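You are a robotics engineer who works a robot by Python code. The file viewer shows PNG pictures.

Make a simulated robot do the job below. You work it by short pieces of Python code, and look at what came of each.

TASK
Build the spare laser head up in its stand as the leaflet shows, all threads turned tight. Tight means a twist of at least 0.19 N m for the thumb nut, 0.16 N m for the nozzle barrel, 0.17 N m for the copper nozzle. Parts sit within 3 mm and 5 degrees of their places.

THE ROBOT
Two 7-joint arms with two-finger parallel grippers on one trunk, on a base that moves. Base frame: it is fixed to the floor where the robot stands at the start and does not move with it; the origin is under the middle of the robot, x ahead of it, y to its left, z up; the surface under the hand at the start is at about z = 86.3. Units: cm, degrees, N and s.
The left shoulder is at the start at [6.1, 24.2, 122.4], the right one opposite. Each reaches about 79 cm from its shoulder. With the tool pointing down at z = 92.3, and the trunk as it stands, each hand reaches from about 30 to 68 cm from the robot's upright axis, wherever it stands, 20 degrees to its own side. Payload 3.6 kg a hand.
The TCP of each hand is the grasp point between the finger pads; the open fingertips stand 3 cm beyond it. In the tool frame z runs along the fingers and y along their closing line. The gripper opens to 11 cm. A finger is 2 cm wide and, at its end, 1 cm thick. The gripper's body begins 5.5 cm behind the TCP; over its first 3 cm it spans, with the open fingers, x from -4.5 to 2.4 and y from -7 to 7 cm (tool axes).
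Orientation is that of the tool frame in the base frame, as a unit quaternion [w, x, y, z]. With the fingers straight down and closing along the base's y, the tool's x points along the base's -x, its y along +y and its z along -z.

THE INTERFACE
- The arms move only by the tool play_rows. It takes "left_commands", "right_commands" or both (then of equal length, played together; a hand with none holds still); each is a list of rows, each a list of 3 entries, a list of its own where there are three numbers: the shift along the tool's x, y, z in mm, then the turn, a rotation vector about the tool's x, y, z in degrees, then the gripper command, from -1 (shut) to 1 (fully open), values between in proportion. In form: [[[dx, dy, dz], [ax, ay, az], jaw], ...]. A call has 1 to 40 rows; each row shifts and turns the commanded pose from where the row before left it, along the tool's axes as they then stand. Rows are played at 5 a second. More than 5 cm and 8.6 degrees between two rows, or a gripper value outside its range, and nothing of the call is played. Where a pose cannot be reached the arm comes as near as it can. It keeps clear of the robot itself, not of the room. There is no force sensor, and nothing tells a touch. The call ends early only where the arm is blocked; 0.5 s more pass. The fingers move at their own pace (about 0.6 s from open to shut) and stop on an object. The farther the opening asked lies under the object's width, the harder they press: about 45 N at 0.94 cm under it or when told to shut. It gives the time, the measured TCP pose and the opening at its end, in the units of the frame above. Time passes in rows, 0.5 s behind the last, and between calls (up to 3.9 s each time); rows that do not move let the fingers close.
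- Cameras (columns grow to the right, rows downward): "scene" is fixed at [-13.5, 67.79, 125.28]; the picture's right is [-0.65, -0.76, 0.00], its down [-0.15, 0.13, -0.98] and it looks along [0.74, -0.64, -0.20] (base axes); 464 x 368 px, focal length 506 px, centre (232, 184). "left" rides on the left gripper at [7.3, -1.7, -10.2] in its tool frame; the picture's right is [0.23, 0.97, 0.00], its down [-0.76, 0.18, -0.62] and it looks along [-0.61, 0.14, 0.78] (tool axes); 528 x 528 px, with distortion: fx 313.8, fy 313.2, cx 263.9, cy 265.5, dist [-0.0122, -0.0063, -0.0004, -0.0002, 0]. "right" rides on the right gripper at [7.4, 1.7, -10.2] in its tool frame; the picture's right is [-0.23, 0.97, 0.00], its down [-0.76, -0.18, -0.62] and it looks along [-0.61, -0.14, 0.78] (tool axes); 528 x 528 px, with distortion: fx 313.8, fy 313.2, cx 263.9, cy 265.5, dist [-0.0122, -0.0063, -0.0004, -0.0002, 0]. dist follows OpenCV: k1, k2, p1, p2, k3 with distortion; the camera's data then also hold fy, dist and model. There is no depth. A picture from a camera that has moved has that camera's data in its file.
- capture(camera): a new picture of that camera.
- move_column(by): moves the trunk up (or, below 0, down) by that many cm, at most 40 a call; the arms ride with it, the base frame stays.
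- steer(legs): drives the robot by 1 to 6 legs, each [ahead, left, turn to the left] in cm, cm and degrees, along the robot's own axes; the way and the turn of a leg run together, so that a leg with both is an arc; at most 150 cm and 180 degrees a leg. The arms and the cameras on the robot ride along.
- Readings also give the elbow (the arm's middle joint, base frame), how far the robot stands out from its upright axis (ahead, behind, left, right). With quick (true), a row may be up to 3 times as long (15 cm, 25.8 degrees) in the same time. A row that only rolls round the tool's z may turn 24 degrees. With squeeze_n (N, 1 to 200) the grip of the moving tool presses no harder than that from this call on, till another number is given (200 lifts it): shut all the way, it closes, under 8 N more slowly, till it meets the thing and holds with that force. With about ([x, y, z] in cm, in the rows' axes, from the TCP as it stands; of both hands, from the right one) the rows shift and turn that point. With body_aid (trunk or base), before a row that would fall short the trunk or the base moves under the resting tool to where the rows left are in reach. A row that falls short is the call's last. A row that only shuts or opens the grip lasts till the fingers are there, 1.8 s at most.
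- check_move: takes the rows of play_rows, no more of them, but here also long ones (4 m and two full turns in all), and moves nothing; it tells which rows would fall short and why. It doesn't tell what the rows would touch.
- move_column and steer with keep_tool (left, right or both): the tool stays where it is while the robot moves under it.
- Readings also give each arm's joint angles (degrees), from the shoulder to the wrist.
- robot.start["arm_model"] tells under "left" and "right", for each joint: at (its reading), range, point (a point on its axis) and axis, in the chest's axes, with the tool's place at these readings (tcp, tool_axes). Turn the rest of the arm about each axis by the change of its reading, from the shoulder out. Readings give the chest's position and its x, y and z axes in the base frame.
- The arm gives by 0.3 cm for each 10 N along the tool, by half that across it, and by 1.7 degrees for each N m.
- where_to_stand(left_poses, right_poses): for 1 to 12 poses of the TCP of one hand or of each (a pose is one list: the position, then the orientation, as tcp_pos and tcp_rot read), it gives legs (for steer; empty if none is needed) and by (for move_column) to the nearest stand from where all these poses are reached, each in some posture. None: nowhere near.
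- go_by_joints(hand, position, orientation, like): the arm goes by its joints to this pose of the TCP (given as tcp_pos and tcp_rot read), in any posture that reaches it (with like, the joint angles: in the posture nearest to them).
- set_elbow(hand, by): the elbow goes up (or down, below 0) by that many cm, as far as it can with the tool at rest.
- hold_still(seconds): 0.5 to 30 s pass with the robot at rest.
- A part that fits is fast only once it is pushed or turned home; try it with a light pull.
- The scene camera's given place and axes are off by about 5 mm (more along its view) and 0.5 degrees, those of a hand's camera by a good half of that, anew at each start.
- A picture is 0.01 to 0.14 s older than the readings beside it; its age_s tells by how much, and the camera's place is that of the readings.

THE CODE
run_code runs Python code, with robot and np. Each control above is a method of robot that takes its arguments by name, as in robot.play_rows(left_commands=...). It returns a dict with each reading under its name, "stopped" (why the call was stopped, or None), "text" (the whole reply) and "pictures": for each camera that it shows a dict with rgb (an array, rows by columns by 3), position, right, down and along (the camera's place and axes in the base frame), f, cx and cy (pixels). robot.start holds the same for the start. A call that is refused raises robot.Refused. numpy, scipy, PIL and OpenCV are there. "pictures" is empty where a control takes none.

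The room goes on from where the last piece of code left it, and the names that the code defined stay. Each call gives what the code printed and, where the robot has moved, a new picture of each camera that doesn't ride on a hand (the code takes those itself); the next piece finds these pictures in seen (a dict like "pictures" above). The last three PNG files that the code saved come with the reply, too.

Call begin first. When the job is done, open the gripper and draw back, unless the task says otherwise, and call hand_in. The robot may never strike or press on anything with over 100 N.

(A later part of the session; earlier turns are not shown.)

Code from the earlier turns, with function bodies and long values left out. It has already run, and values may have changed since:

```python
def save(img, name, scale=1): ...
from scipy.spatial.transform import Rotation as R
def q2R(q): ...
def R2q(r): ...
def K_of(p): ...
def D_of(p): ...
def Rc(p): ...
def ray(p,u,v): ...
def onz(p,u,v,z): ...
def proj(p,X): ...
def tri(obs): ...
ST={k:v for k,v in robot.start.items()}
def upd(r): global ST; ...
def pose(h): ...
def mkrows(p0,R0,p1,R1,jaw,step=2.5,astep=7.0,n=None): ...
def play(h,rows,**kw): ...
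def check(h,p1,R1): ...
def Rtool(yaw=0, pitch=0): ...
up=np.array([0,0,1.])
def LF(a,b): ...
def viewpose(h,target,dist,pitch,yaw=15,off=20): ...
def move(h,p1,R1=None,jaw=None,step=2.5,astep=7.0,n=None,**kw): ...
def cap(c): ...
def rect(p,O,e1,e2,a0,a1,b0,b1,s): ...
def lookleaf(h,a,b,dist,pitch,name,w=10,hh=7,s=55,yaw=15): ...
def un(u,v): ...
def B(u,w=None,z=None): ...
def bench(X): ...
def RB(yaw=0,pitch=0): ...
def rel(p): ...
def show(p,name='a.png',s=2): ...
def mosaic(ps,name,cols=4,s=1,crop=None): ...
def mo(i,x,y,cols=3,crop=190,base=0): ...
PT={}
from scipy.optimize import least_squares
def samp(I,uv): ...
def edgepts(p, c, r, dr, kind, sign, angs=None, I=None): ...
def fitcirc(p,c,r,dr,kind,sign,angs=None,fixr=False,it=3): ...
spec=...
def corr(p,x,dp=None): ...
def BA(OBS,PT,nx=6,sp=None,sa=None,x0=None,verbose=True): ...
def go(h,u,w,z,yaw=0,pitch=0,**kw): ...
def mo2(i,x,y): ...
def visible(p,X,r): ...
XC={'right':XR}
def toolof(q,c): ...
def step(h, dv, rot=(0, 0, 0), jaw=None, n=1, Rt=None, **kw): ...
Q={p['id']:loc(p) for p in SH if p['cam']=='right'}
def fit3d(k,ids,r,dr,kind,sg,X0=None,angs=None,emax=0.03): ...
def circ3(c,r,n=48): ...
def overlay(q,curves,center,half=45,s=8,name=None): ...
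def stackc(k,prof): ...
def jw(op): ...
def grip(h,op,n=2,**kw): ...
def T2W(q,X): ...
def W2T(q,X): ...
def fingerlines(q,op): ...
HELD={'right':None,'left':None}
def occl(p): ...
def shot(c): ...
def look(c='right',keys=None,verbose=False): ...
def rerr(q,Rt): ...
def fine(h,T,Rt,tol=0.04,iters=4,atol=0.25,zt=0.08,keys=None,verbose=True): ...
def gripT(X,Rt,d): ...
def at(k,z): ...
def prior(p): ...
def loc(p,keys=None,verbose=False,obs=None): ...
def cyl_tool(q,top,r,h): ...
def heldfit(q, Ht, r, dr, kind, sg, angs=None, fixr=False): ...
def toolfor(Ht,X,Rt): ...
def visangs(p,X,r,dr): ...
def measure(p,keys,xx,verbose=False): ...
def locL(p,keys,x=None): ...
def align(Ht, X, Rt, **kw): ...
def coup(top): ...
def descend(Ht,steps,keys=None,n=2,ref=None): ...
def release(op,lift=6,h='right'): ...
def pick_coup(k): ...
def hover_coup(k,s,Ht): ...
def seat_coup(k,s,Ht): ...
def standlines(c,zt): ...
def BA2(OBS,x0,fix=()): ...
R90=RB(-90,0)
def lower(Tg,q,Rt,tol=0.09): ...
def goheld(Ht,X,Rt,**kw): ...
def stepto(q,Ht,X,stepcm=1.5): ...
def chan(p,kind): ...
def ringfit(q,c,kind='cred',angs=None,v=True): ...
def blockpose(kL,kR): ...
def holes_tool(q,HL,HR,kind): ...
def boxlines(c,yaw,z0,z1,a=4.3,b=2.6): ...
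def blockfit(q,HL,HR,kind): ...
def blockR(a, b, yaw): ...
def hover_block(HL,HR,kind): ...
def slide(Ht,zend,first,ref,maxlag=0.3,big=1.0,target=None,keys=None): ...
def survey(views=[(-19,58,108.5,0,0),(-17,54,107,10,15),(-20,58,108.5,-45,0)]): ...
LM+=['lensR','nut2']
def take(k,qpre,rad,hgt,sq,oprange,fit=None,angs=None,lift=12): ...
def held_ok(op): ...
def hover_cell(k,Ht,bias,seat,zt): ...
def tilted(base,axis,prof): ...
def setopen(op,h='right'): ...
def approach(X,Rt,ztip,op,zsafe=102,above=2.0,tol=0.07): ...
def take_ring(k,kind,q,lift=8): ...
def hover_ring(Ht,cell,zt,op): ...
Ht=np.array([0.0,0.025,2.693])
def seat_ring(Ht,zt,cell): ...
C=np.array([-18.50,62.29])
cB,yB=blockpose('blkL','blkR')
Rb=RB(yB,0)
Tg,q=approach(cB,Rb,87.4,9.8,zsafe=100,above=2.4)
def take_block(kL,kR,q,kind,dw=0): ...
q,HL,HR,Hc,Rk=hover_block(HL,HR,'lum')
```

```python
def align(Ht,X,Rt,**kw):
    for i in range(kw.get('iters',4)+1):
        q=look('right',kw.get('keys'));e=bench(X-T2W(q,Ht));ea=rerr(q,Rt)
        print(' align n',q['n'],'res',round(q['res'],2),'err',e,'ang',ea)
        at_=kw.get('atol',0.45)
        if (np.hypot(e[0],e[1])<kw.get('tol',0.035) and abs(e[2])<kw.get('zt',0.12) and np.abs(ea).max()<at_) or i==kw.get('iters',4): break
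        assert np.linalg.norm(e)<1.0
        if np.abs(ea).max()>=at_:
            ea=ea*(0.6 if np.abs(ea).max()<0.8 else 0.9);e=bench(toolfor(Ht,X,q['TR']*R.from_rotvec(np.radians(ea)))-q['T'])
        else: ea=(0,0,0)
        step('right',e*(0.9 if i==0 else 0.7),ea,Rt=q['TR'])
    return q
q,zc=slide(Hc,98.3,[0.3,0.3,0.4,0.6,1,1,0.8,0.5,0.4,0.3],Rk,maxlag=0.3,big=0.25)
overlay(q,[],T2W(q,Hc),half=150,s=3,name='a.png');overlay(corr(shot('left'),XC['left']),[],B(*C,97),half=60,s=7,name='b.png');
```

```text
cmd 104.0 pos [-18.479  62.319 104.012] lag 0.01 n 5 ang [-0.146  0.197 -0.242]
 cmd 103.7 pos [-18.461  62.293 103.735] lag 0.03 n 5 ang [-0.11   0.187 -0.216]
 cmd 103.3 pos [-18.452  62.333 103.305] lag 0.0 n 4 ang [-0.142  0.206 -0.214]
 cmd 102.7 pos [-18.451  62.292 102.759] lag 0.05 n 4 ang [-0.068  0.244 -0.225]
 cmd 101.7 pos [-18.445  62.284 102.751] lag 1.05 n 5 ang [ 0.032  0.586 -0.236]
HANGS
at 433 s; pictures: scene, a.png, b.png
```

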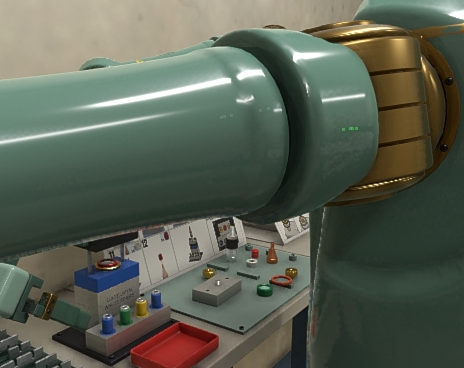

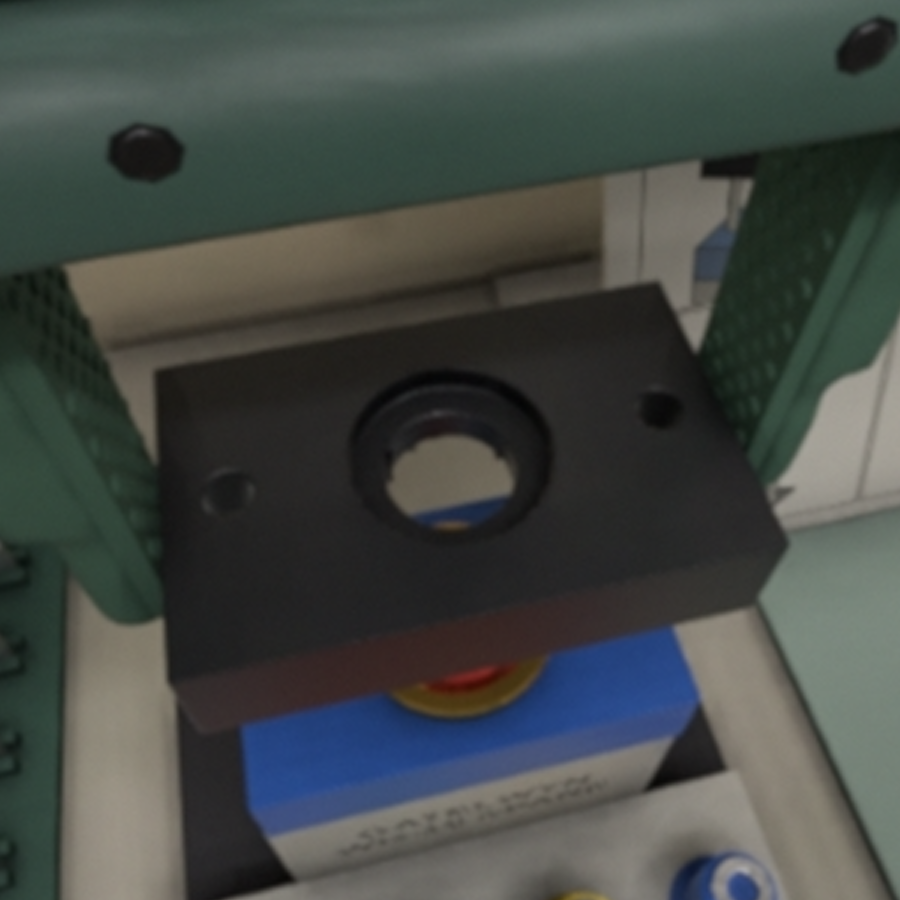

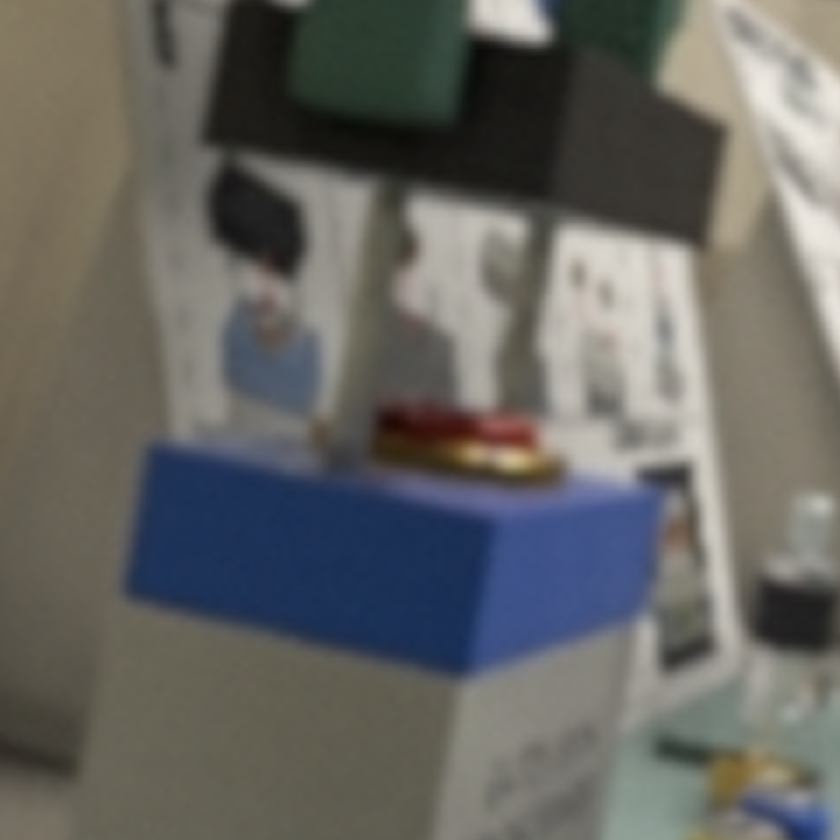

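```python
step('right',(0,0,1.2),n=3,Rt=q['TR'])
q=look();print(bench(T2W(q,Hc)))
q=align(Hc,B(-18.52,62.29,102.9),Rk,tol=0.03,zt=0.15,iters=3)
q,zc=slide(Hc,101.5,[0.2,0.2,0.3,0.3],Rk,maxlag=0.25,big=0.4)
```

```text
[-18.447  62.234 102.964]
 align n 5 res 0.32 err [-0.073  0.056 -0.063] ang [-0.081  0.294 -0.238]
 align n 5 res 0.32 err [ 0.055 -0.026  0.048] ang [-0.241  0.288 -0.27 ]
 align n 5 res 0.32 err [ 0.025 -0.006 -0.045] ang [-0.159  0.293 -0.255]
 cmd 102.75 pos [-18.505  62.354 102.787] lag 0.04 n 5 ang [-0.124  0.219 -0.251]
 cmd 102.55 pos [-18.499  62.327 102.793] lag 0.25 n 5 ang [ 0.123  0.365 -0.267]
 cmd 102.25 pos [-18.484  62.333 102.764] lag 0.52 n 5 ang [ 0.526  0.399 -0.314]
HANGS
at 437 s; pictures: scene
```

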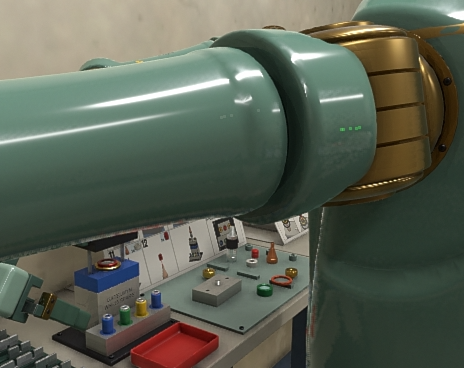

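```python
step('right',(0,0,0.65),n=2,Rt=q['TR'])
step('right',(0,-0.06,0),rot=(0,0,-0.25),Rt=q['TR'])
q=align(Hc,B(-18.505,62.27,102.9),Rk,tol=0.025,zt=0.15,iters=3);print(bench(T2W(q,HL)),bench(T2W(q,HR)))
q,zc=slide(Hc,101.5,[0.2,0.15,0.15,0.3],Rk,maxlag=0.18,big=0.4)
```

```text
align n 4 res 0.1 err [-0.028  0.04   0.036] ang [-0.169  0.187  0.245]
 align n 5 res 0.46 err [-0.023  0.041  0.032] ang [-0.191  0.192  0.222]
 align n 5 res 0.39 err [ 0.009 -0.017 -0.074] ang [-0.164  0.221  0.249]
[-21.812  62.261 102.964] [-15.216  62.312 102.983]
 cmd 102.78 pos [-18.53   62.333 102.763] lag -0.01 n 5 ang [-0.209  0.225  0.239]
 cmd 102.63 pos [-18.512  62.315 102.762] lag 0.14 n 5 ang [-0.295  0.261  0.284]
 cmd 102.48 pos [-18.513  62.328 102.429] lag -0.05 n 5 ang [-0.173  0.091  0.194]
 cmd 102.18 pos [-18.549  62.336 102.161] lag -0.02 n 5 ang [-0.158  0.107  0.229]
 cmd 101.78 pos [-18.532  62.324 101.745] lag -0.03 n 5 ang [-0.178  0.14   0.219]
 cmd 101.5 pos [-18.512  62.322 101.491] lag -0.01 n 5 ang [-0.168  0.187  0.246]
at 443 s; pictures: scene
```

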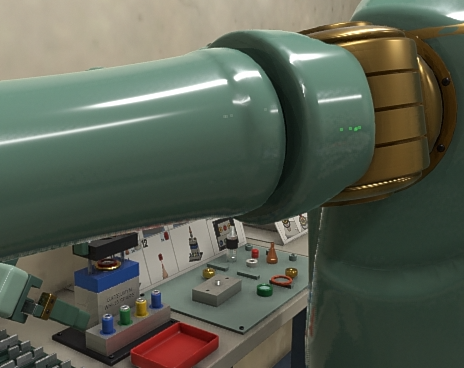

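```python
q,zc=slide(Hc,98.3,[0.6,0.6,0.5,0.4,0.3,0.3],Rk,maxlag=0.28,big=0.2)
overlay(q,[],T2W(q,Hc),half=150,s=3,name='a.png');overlay(corr(shot('left'),XC['left']),[],B(*C,97),half=60,s=7,name='b.png');
```

```text
cmd 100.89 pos [-18.554  62.304 100.864] lag -0.03 n 4 ang [-0.158  0.207  0.271]
 cmd 100.29 pos [-18.507  62.313 100.289] lag -0.0 n 4 ang [-0.173  0.158  0.253]
 cmd 99.79 pos [-18.529  62.323  99.823] lag 0.03 n 4 ang [-0.209  0.18   0.235]
 cmd 99.39 pos [-18.55   62.283  99.391] lag -0.0 n 4 ang [-0.163  0.208  0.259]
 cmd 99.09 pos [-18.529  62.289  99.096] lag 0.0 n 4 ang [-0.17  0.12  0.26]
 cmd 98.79 pos [-18.492  62.3    98.773] lag -0.02 n 4 ang [-0.157  0.169  0.252]
 cmd 98.59 pos [-18.507  62.325  98.747] lag 0.16 n 4 ang [0.051 0.091 0.243]
 cmd 98.39 pos [-18.514  62.318  98.743] lag 0.35 n 4 ang [-0.041 -0.017  0.249]
HANGS
at 449 s; pictures: scene, a.png, b.png
```

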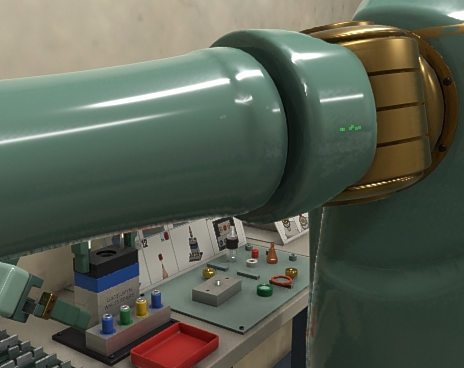

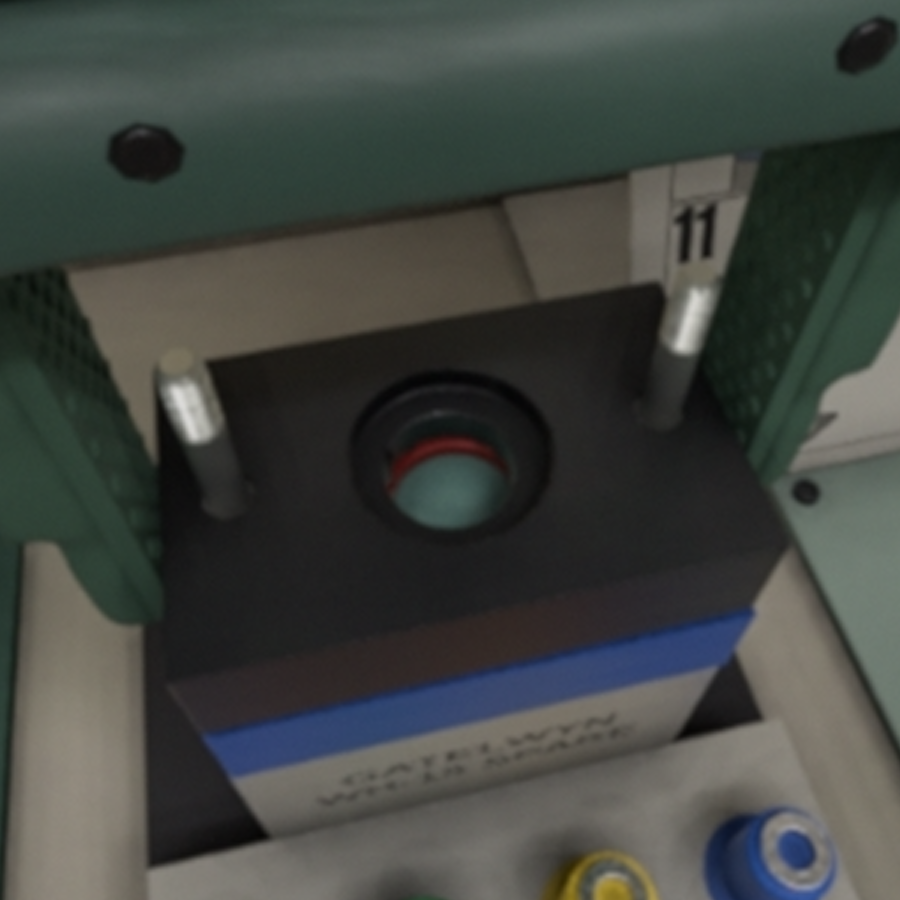

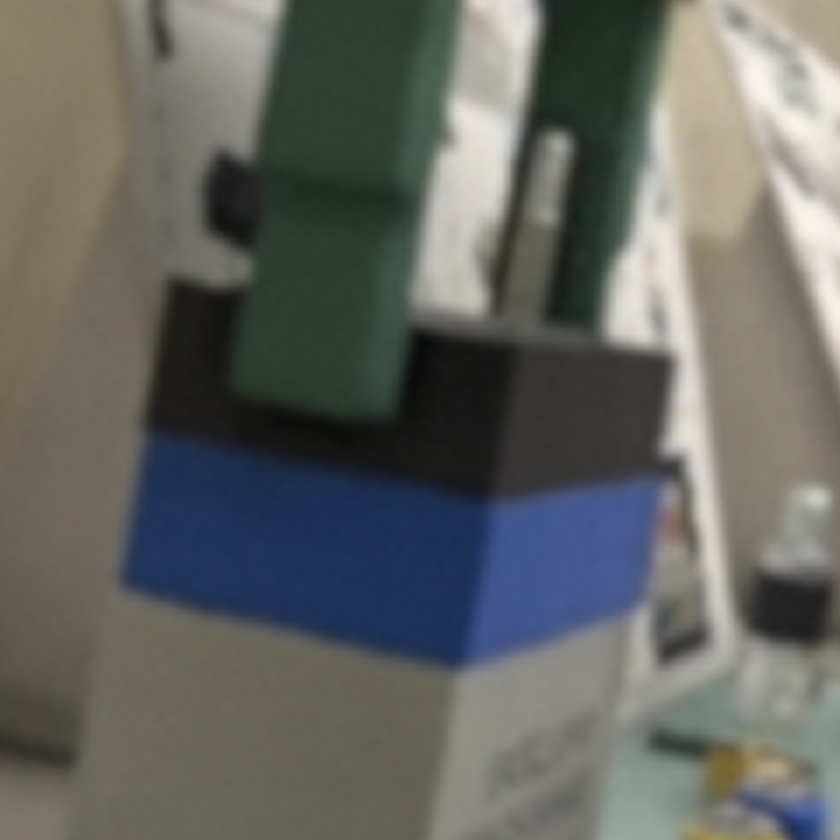

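```python
step('right',(0,0,0.3),Rt=q['TR'])
release(9.8,lift=9)
ids=survey([(-19,59,109.5,0,0),(-17,55,108.5,10,15),(-20,59,109.5,-45,0)])
Xs=fit3d('seat',ids,1.54,0.22,'lum',1,X0=B(*C,98.7),emax=0.06)
ims=[overlay(Q[i],[circ3(B(*bench(Xs)[:2],98.7),1.54)],B(*C,98.7),half=50,s=5) for i in ids]
save(np.hstack(ims),'b.png')
hid=[i for i in Q if 218<=i<=222 or 250<=i<=259]
for k,src in[('h0','cG'),('h1','cB2'),('h2','cB1'),('h3','cY')]:
    PT[k]=fit3d(k,hid,0.42,0.25,'lum',1,X0=at(src,87.7)+B(0,-0.07,0));spec[k]=(0.42,0.25,'lum',1);LM.append(k)
PT['scrBR']=fit3d('scrBR',hid,0.39,0.3,'lum',1,X0=B(28.2,66.15,86.84));spec['scrBR']=spec['scrFL'];LM.append('scrBR')
go('right',0,52,108,-70,0)
Tg,q=approach(PT['lensG'],R90,86.98,4.0,zsafe=100,above=2.5)
q=lower(Tg,q,R90);print(q['used'],ST['right_joint angles'])
i1=overlay(q,fingerlines(q,4.0)+stackc('lensG',[(1.5,88.1),(1.5,86.7)]),T2W(q,[0,0,2.5]),half=70,s=5)
spec['lensG2']=(1.0,0.25,'cgrn',1)
for sp in[spec['lensG'],spec['lensG2']]:
    f=fitcirc(q,PT['lensG'],*sp);print(bench(f[0]),f[1:])
save(i1,'a.png')
```

```text
opening 9.75
off by 0.31 0.3 time_s: 454.6
left_tcp_pos: [43.45, 49.77, 99.06]
left_tcp_rot: [0.371, 0.486, 0.756, -0.237]
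left_opening: 11.02
left_joint angles: [84.9, 72.5, -99.1, 110.7, 143.3, -47.2, -59.0]
left_elbow: [10.97, 72.08, 119.65]
right_tcp_pos: [48.99, 30.71, 108.65]
right_tcp_rot: [0.129, -0.213, 0.968, 0.03]
ri
seat [-18.524  62.356  98.659] r 1.53 n 3 err 0.016
h0 [25.478 46.932 87.887] r 0.441 n 7 err 0.017
h1 [25.465 52.63  87.882] r 0.429 n 8 err 0.02
h2 [25.462 58.423 87.886] r 0.437 n 14 err 0.023
h3 [25.445 63.904 87.887] r 0.43 n 11 err 0.019
scrBR [28.148 66.117 86.85 ] r 0.429 n 6 err 0.017
 fine n 3 res 0.19 err [-0.01  -0.011  0.094] ang [-0.148  0.404  0.011]
 fine n 2 res 0.19 err [ 0.084  0.048 -0.023] ang [-0.072  0.403  0.01 ]
 fine n 3 res 0.31 err [-0.04  -0.016 -0.028] ang [-0.04   0.319  0.023]
['ringB', 'greyR', 'lensG'] [99.6, 47.2, -120.6, 124.3, -127.3, 77.9, -32.2]
[ 6.402 48.485 87.94 ] (np.float64(0.9670820885397649), 0.008418639011545659, 48)
[ 6.41  48.489 87.94 ] (np.float64(0.9983226653147699), 0.008644972519807614, 48)
at 464 s; pictures: scene, b.png, a.png
```

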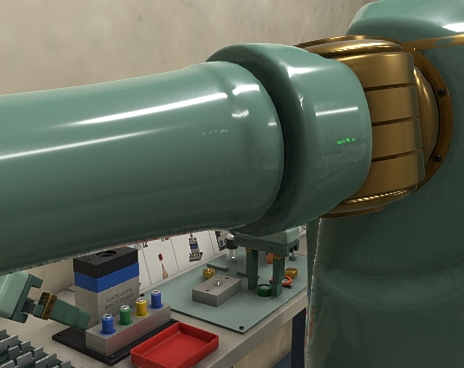

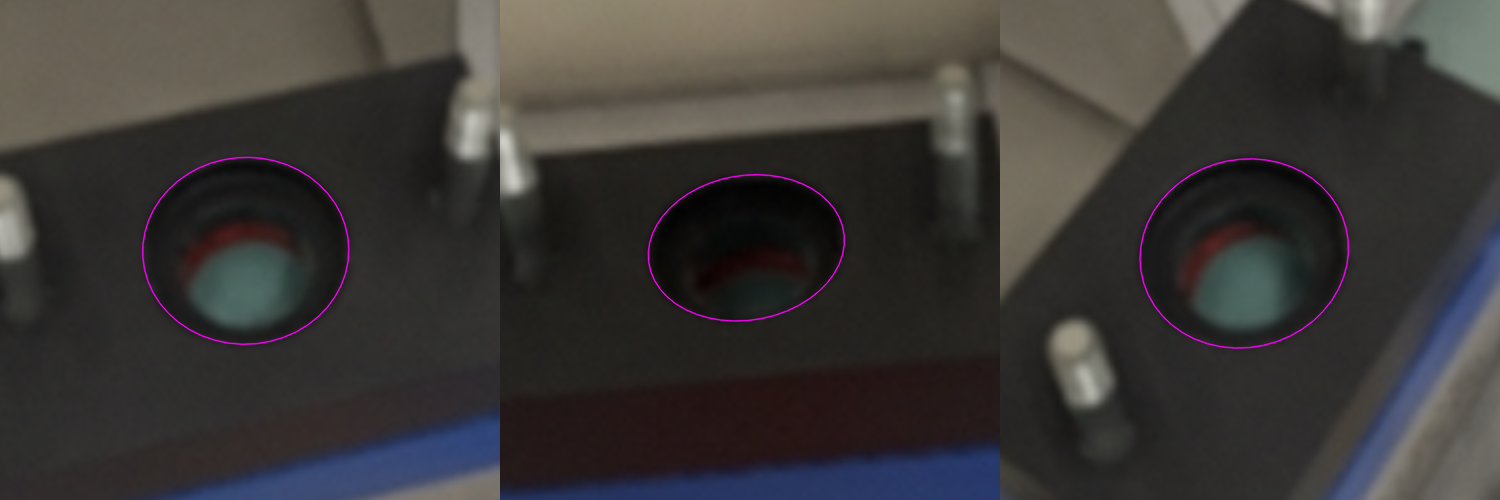

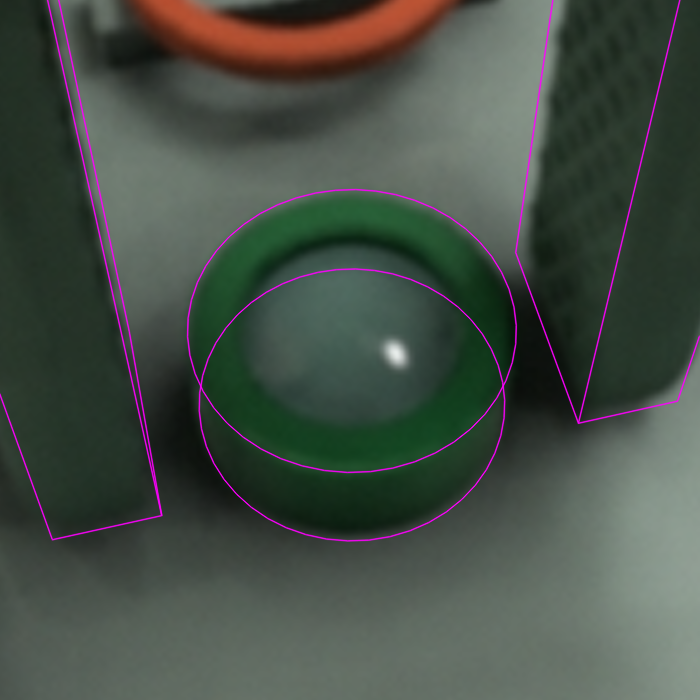

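```python
PT['seat2']=B(-18.525,62.335,98.7)
Ht,bias=take('lensG',q,1.6,1.6,15,(2.7,3.1),lift=7)
q=hover_cell('lensG',Ht,bias,'seat2',98.65)
```

```text
grip 2.89 bias [-0.015 -0.006  0.   ]
  held shift [0.053 0.041 0.   ] r 0.965 e 0.007 48
open 2.89
  held shift [-0.007 -0.004  0.   ] r 0.97 e 0.008 48
open 2.89
  held shift [0.008 0.001 0.   ] r 0.965 e 0.008 48
Ht [-0.002  0.024  2.067]
345 n 4 res 0.3 T [-18.733  62.187 107.123] read [-18.647  62.278 107.17 ] d [-0.186 -0.025  0.014 -0.049  0.008 -0.023] ['scrFL', 't0', 't1', 't2']
  held shift [0.008 0.002 0.   ] r 0.956 e 0.008 48
 align n 3 res 0.1 err [-0.028 -0.129 -0.012] ang [-0.246 -0.093 -0.404]
 align n 3 res 0.16 err [-0.034  0.08   0.07 ] ang [0.478 0.089 0.021]
 align n 4 res 0.36 err [ 0.027 -0.049 -0.011] ang [-0.072 -0.018  0.124]
349 n 3 res 0.12 T [-18.464  62.286 104.192] read [-18.543  62.354 104.17 ] d [-0.051 -0.048  0.05  -0.065 -0.012 -0.028] ['t0', 't1', 't2']
 align n 3 res 0.09 err [-0.031 -0.062 -0.082] ang [-0.072  0.085  0.083]
 align n 3 res 0.07 err [0.018 0.038 0.082] ang [-0.022  0.061  0.1  ]
 align n 3 res 0.12 err [ 0.041 -0.012  0.013] ang [-0.039  0.054  0.125]
 align n 3 res 0.06 err [ 0.004  0.013 -0.033] ang [-0.061  0.018  0.102]
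['t0', 't1', 't2']
at 482 s; pictures: scene, a.png
```

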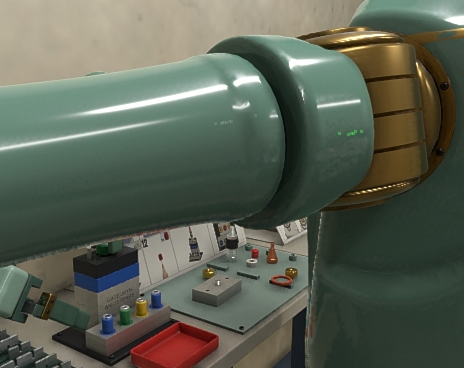

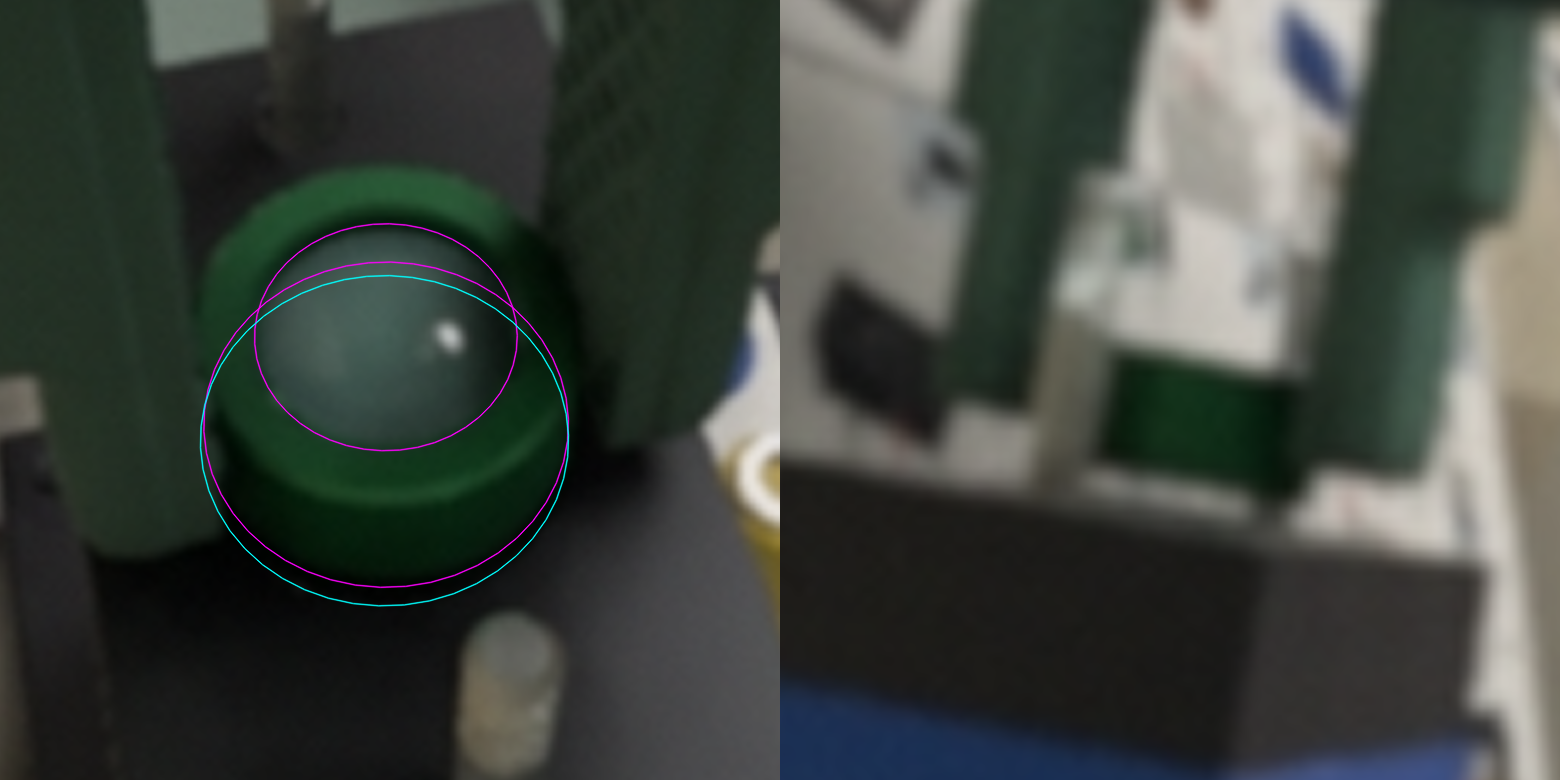

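```python
q,zc=slide(Ht,99.4,[0.25,0.2,0.15],R90,maxlag=0.18,big=0.15)
z=T2W(q,Ht)[2];assert z<99.8,z
step('right',(0,0,0.1),Rt=q['TR'])
release(3.8,lift=8);setopen(11)
ids=survey([(-20,59,109.5,-45,0),(-19,59,109.5,0,0),(-17,55,108.5,10,15)])
Xc=fit3d('lensG',ids,*spec['lensG'],X0=B(*C,99.48))
ims=[overlay(Q[i],[],B(*C,99.2),half=50,s=5) for i in ids]+[overlay(corr(shot('left'),XC['left']),[],B(*C,99.2),half=25,s=10)]
save(np.vstack([np.hstack(ims[:2]),np.hstack(ims[2:])]),'a.png')
```

```text
cmd 100.04 pos [-18.499  62.359 100.102] lag 0.07 n 3 ang [-0.097  0.005  0.077]
 cmd 99.84 pos [-18.516  62.304  99.856] lag 0.02 n 3 ang [-0.086  0.046  0.114]
 cmd 99.69 pos [-18.502  62.31   99.726] lag 0.04 n 3 ang [-0.073  0.024  0.158]
 cmd 99.54 pos [-18.514  62.33   99.594] lag 0.06 n 3 ang [-0.023  0.01   0.1  ]
 cmd 99.4 pos [-18.533  62.283  99.588] lag 0.19 n 3 ang [-0.016 -0.     0.117]
HANGS
opening 3.78
lensG [-18.528  62.301  99.459] r 0.966 n 3 err 0.019
at 494 s; pictures: scene, a.png
```

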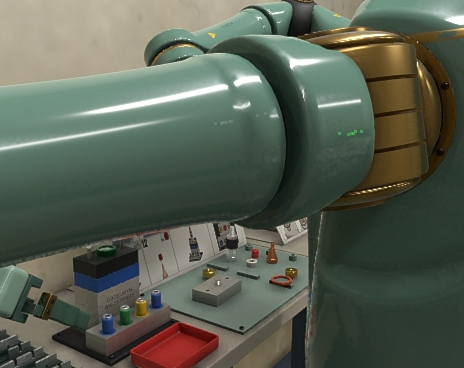

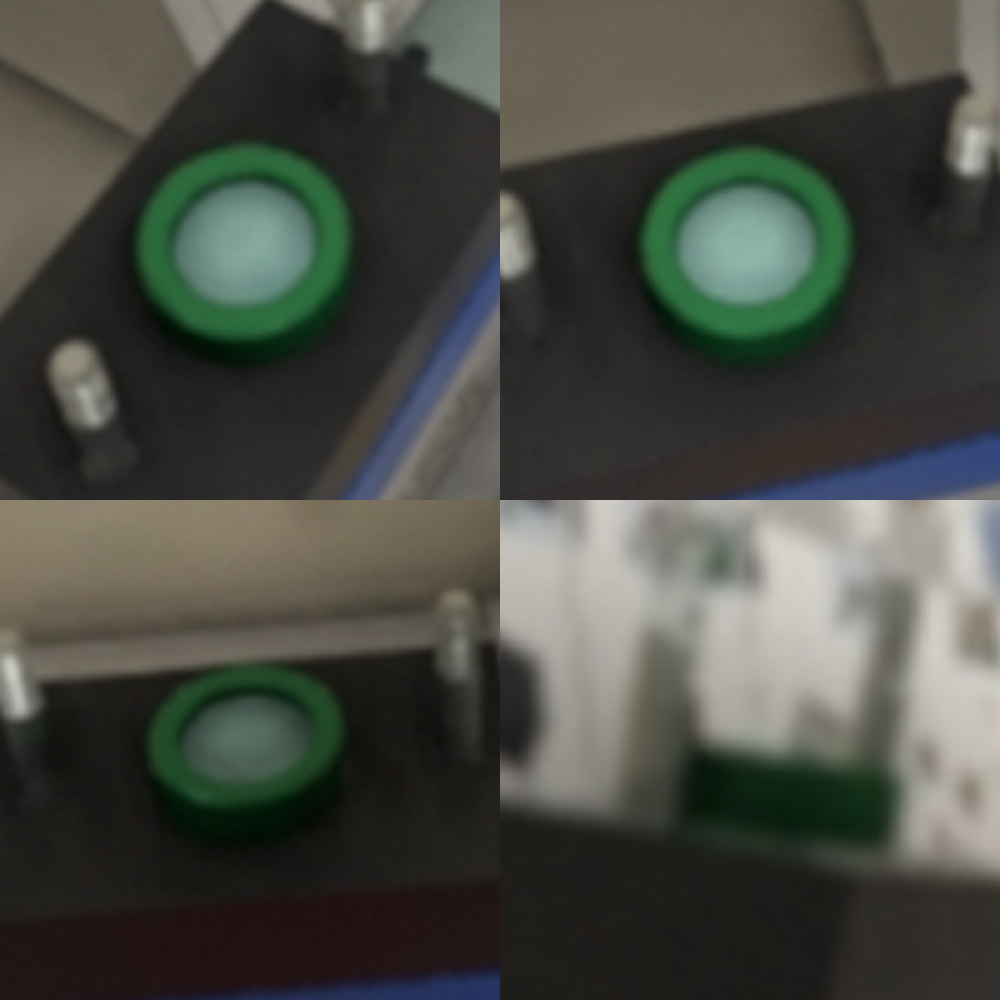

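```python
PT['cellG']=Xc;spec['cellG']=spec['lensG']
Rr_=RB(-35,0)
go('right',0,52,108,-20,0)
Tg,q=approach(PT['ringB'],Rr_,87.63,4.8,zsafe=99,above=1.6)
q=lower(Tg,q,Rr_);print(q['used'],ST['right_joint angles'])
i1=overlay(q,fingerlines(q,4.8)+stackc('ringB',[(1.745,87.943)]),T2W(q,[0,0,2.5]),half=80,s=5)
Ht,bias,q=take_ring('ringB','cred',q,lift=6)
i2=overlay(q,[circ3(T2W(q,Ht),1.745)],T2W(q,[0,0,2.5]),half=80,s=5)
save(np.hstack([i1,i2]),'a.png')
```

```text
fine n 2 res 0.04 err [-0.021  0.038  0.137] ang [-0.146  0.074  0.096]
 fine n 2 res 0.19 err [ 0.03   0.007 -0.013] ang [-0.061  0.042  0.108]
['ringB', 'greyR'] [104.5, 56.4, -126.7, 126.0, -126.0, 74.7, -94.2]
  ring in [-0.083 -0.032  0.   ] 1.457 0.014  out [-0.051 -0.004  0.   ] 2.027 0.013
Hp [-0.021 -0.018  2.7  ] bias [-0.053 -0.044  0.   ]
grip 3.86
  ring in [0.04  0.032 0.   ] 1.421 0.029  out [0.056 0.077 0.   ] 2.016 0.021
  ring in [-0.042  0.012  0.   ] 1.481 0.03  out [0.011 0.007 0.   ] 1.988 0.018
Ht [-0.092 -0.026  2.7  ] [-0.091 -0.007  2.7  ]
at 505 s; pictures: scene, a.png
```

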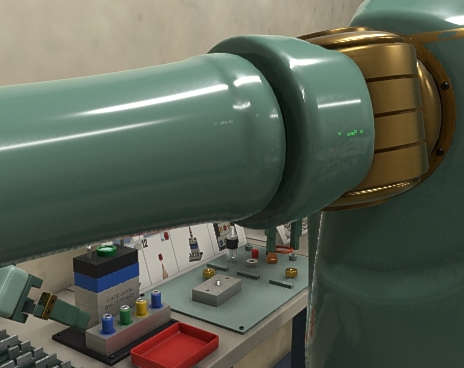

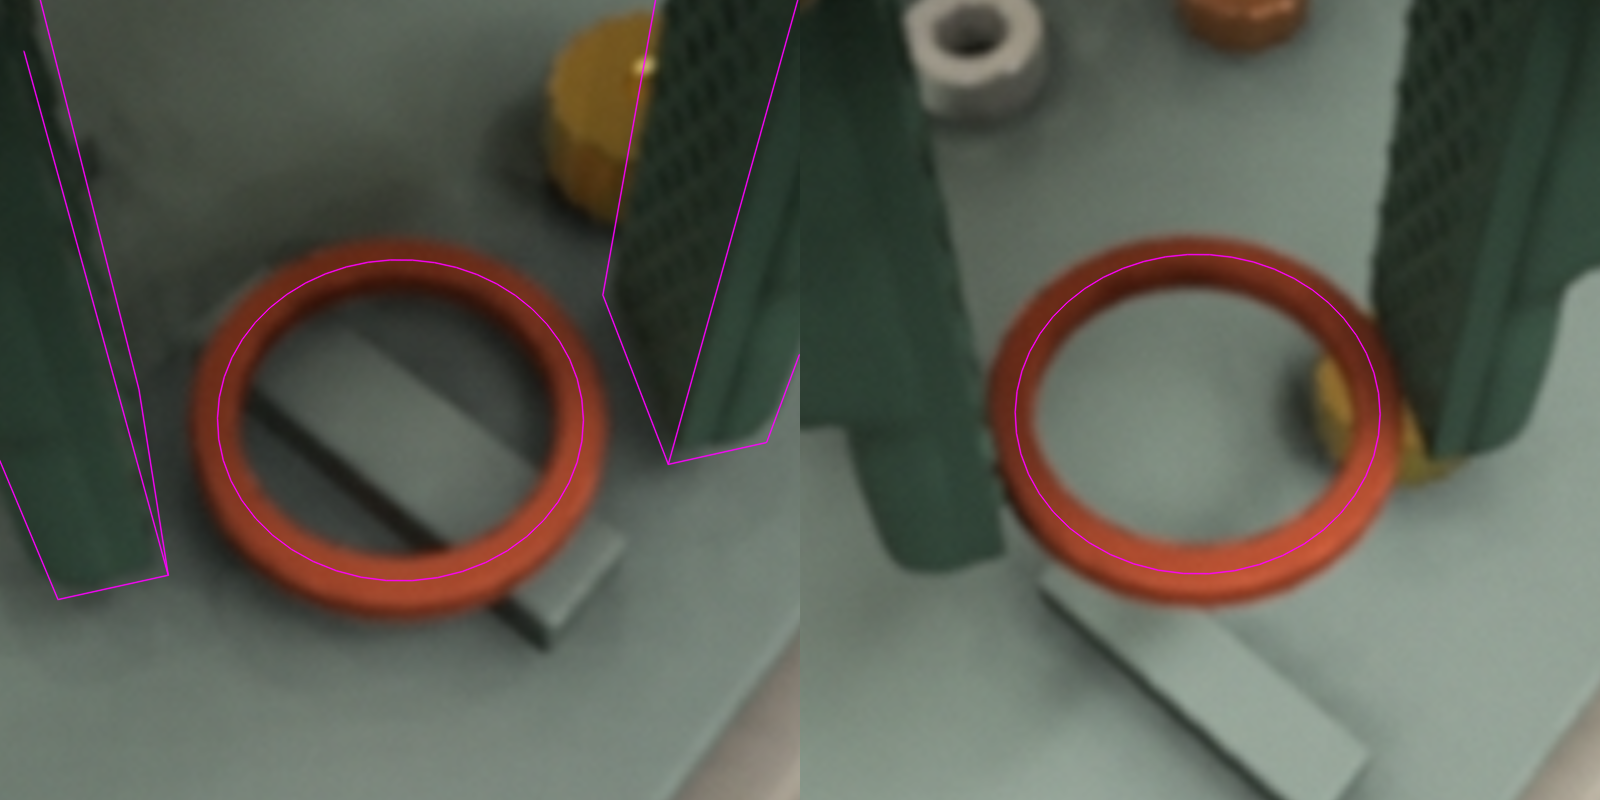

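```python
Ht=np.array([-0.05,0.015,2.70])
q=hover_ring(Ht,'cellG',98.7,3.86)
```

```text
Traceback (most recent call last):
  File "code75", line 3, in <module>
    q=hover_ring(Ht,'cellG',98.7,3.86)
  File "code64", line 5, in hover_ring
    goheld(Ht,B(-8,57,105),R90,step=1.5,astep=5);held_ok(op)
                                                 ~~~~~~~^^^^
  File "code53", line 3, in held_ok
    assert abs(ST['right_opening']-op)<0.12,ST['right_opening']
           ^^^^^^^^^^^^^^^^^^^^^^^^^^^^^^^^
AssertionError: 2.39
at 511 s; pictures: scene
```

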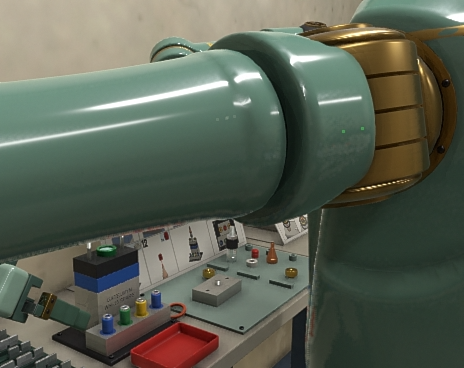

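```python
HELD['right']=None
save(cap('scene')['rgb'][250:368,90:260].copy(),'c.png',5)
setopen(11)
ids=survey([(-8,54,104,-60,0),(-9,54,104,0,0)])
show(Q[ids[0]],'a.png');show(Q[ids[1]],'b.png')
```

```text
at 517 s; pictures: scene, c.png, a.png, b.png
```

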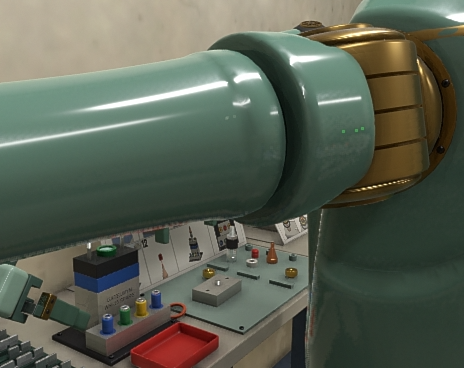

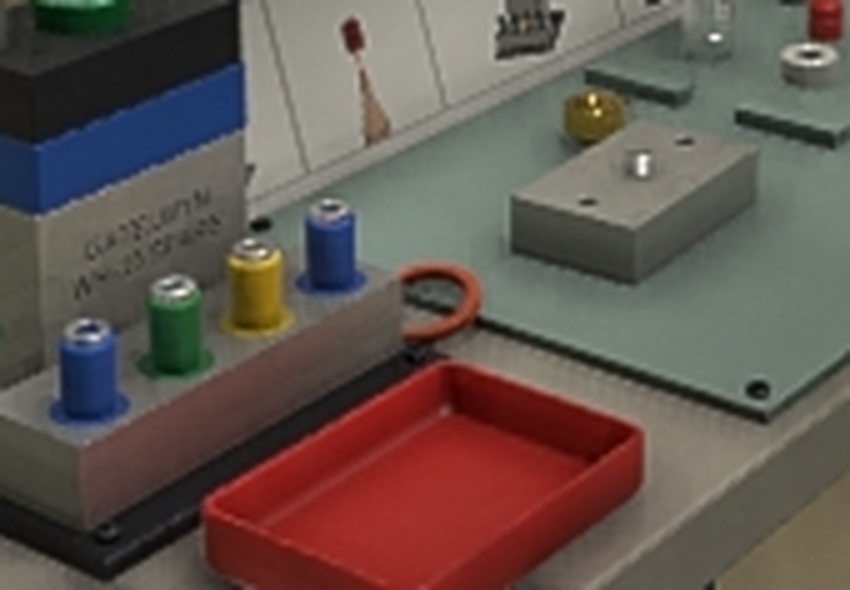

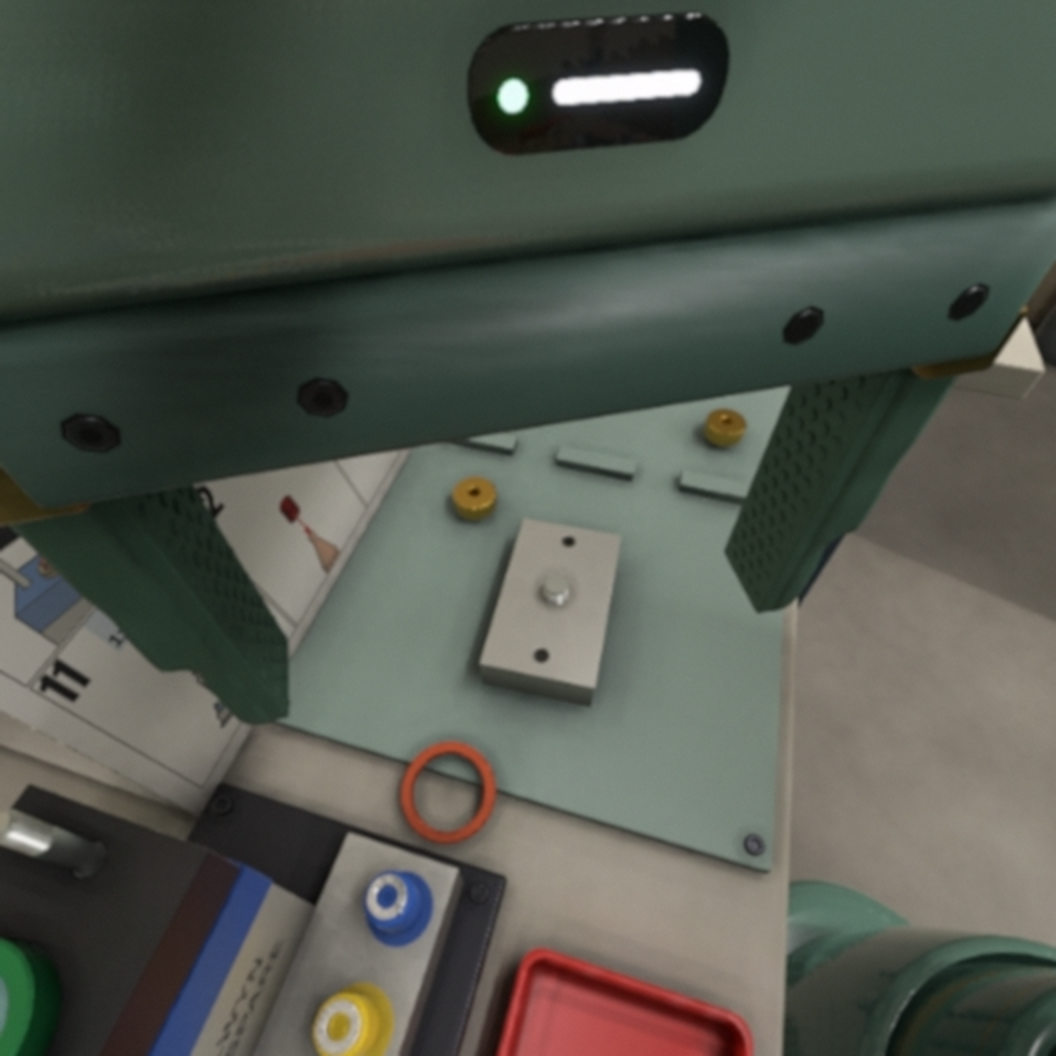

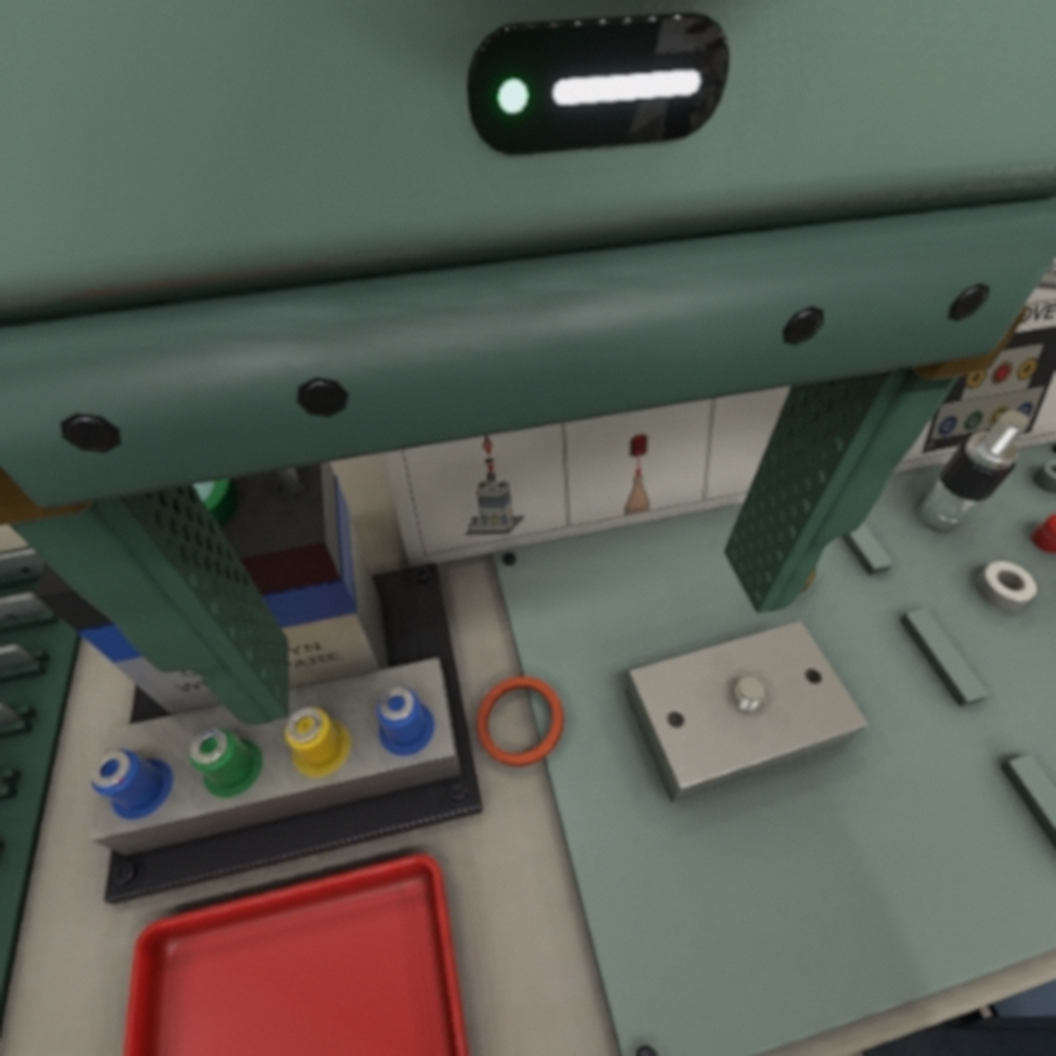

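```python
def ring3d(qs,c0,kind='cred',r0=1.75):
    # centre-line points of the ring in each picture, then a tilted circle through their rays
    rays=[]
    for q in qs:
        I=chan(q,kind);c=fitcirc(q,c0,r0,0.6,kind,0)[0]
        for a in np.arange(0,360,10.):
            Ei=edgepts(q,c,1.5,0.4,kind,1,np.array([a]),I);Eo=edgepts(q,c,2.0,0.4,kind,-1,np.array([a]),I)
            if len(Ei) and len(Eo):
                X=(Ei[0,:3]+Eo[0,:3])/2;d=X-q['position'];rays.append((q['position'],d/np.linalg.norm(d)))
    O=np.array([r[0] for r in rays]);D=np.array([r[1] for r in rays])
    def f(x):
        n=B(x[3],x[4],1);n/=np.linalg.norm(n);t=((x[:3]-O)@n)/(D@n);return np.linalg.norm(O+D*t[:,None]-x[:3],axis=1)-r0
    s=least_squares(f,np.r_[c0,0,0],loss='cauchy',f_scale=0.03)
    print('ring',bench(s.x[:3]),'tilt',np.degrees(np.arctan(s.x[3:])),'res',np.median(np.abs(s.fun)));return s.x[:3],s.x[3:]
qa,qb=Q[ids[0]],Q[ids[1]];print(qa['used'],qb['used'])
X0,e=tri([(qa,527-448/2,527-792/2),(qb,527-520/2,527-720/2)]);print(bench(X0),e)
Xr,nr=ring3d([qa,qb],X0)
for n,(u,v),z in[('matedge',(520,650),86.72),('matedge',(560,820),86.72),('matedge',(615,1020),86.72),('plate',(481,808),87.1),('plate',(438,566),87.1),('tray',(440,865),88.2),('tray',(466,1040),88.2),('cblock',(455,752),89.55)]:
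    print(n,bench(onz(qb,527-u/2,527-v/2,z)))
overlay(qb,[],Xr,half=50,s=8,name='a.png');
```

```text
['scrFL', 'greyL', 'greyR', 'nut1', 't2', 't3'] ['greyL', 'greyR', 'white', 't0', 't1', 't3', 'scrBL']
[-8.633 57.257 86.519] [0.02628823046522048, 0.026288230465205228]
ring [-8.696 57.245 86.816] tilt [-13.51  -0.59] res 0.010695679888279352
matedge [-7.833 60.616 86.72 ]
matedge [-7.984 52.688 86.72 ]
matedge [-7.849 45.904 86.72 ]
plate [-11.06   53.809  87.1  ]
plate [-10.991  66.238  87.1  ]
tray [-12.93   51.892  88.2  ]
tray [-12.893  46.578  88.2  ]
cblock [-11.634  55.467  89.55 ]
at 517 s; pictures: a.png
```

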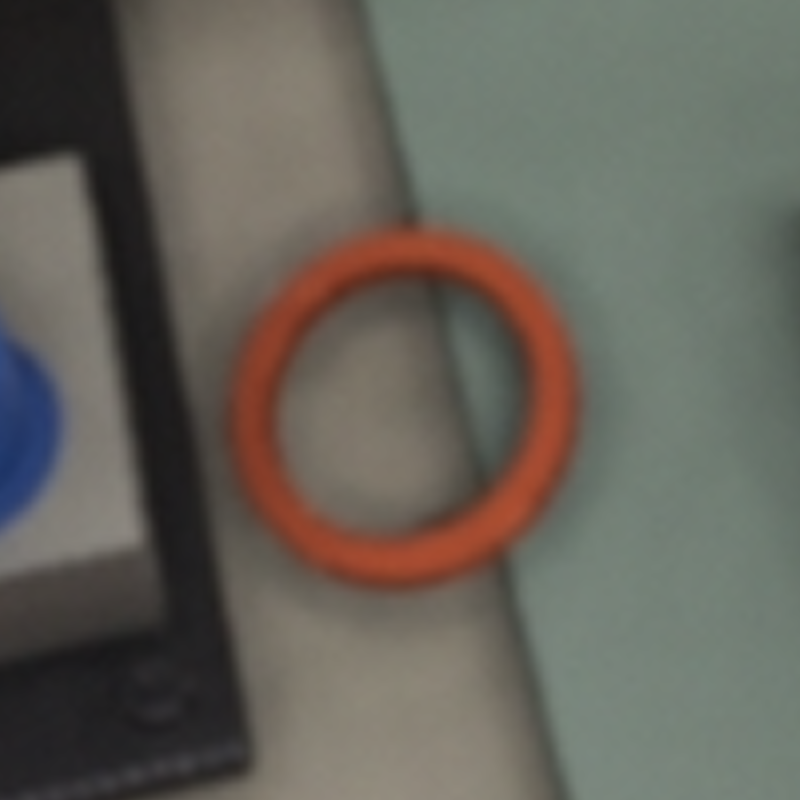

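```python
Rd=RB(0,20)
go('right',-7,52,101,0,20)
print(setopen(0))
tip=B(-8.85,57.35,86.68+0.9*np.sin(np.radians(20)))
Tg=tip-3*Rd.apply([0,0,1]);print(bench(Tg));print(check('right',Tg+4*up,Rd))
move('right',Tg+6*up+B(0,-1.5,0),Rd,step=2);move('right',Tg+1.5*up,Rd,step=1.5)
q=fine('right',Tg+1.5*up,Rd,tol=0.07,atol=0.6,zt=0.2,iters=2);print(q['used'])
q=lower(Tg,q,Rd);print(ST['right_joint angles'])
overlay(q,fingerlines(q,0),T2W(q,[0,0,2.5]),half=90,s=5,name='a.png');
```

```text
0.0
[-8.85  56.324 89.807]
every row is in reach
 fine n 4 res 0.65 err [ 0.004 -0.014 -0.093] ang [0.388 0.378 0.09 ]
['greyL', 'nut1', 't2', 't3']
 fine n 1 res 0.02 err [ 0.012 -0.01  -0.023] ang [0.305 0.369 0.222]
[101.1, 14.3, -124.1, 108.4, -139.9, 71.7, -93.2]
at 522 s; pictures: scene, a.png
```

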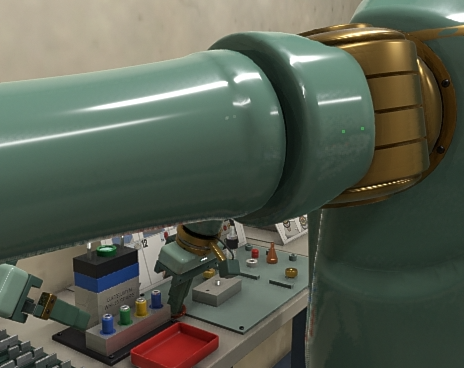

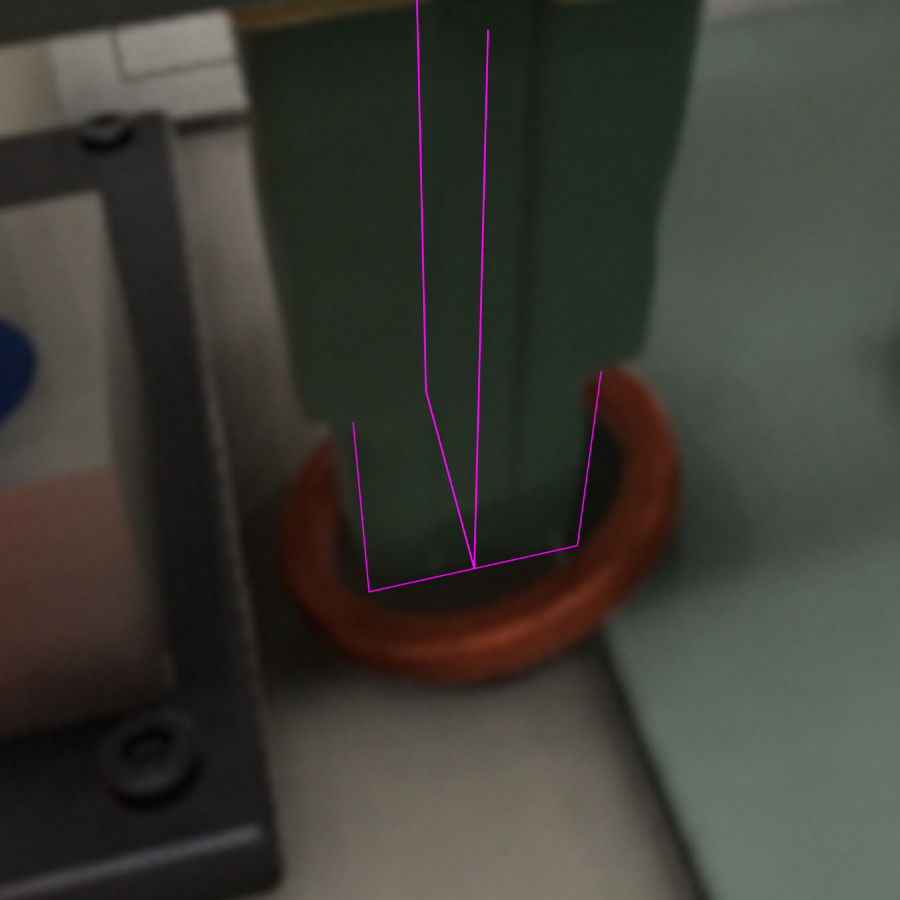

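```python
step('right',(0,-2,0),n=8,Rt=q['TR']);q=look();print(bench(q['T']))
i1=overlay(q,[],T2W(q,[0,0,2.5]),half=90,s=4)
save(i1,'a.png')
```

```text
[-8.935 54.52  89.962]
at 524 s; pictures: scene, a.png
```

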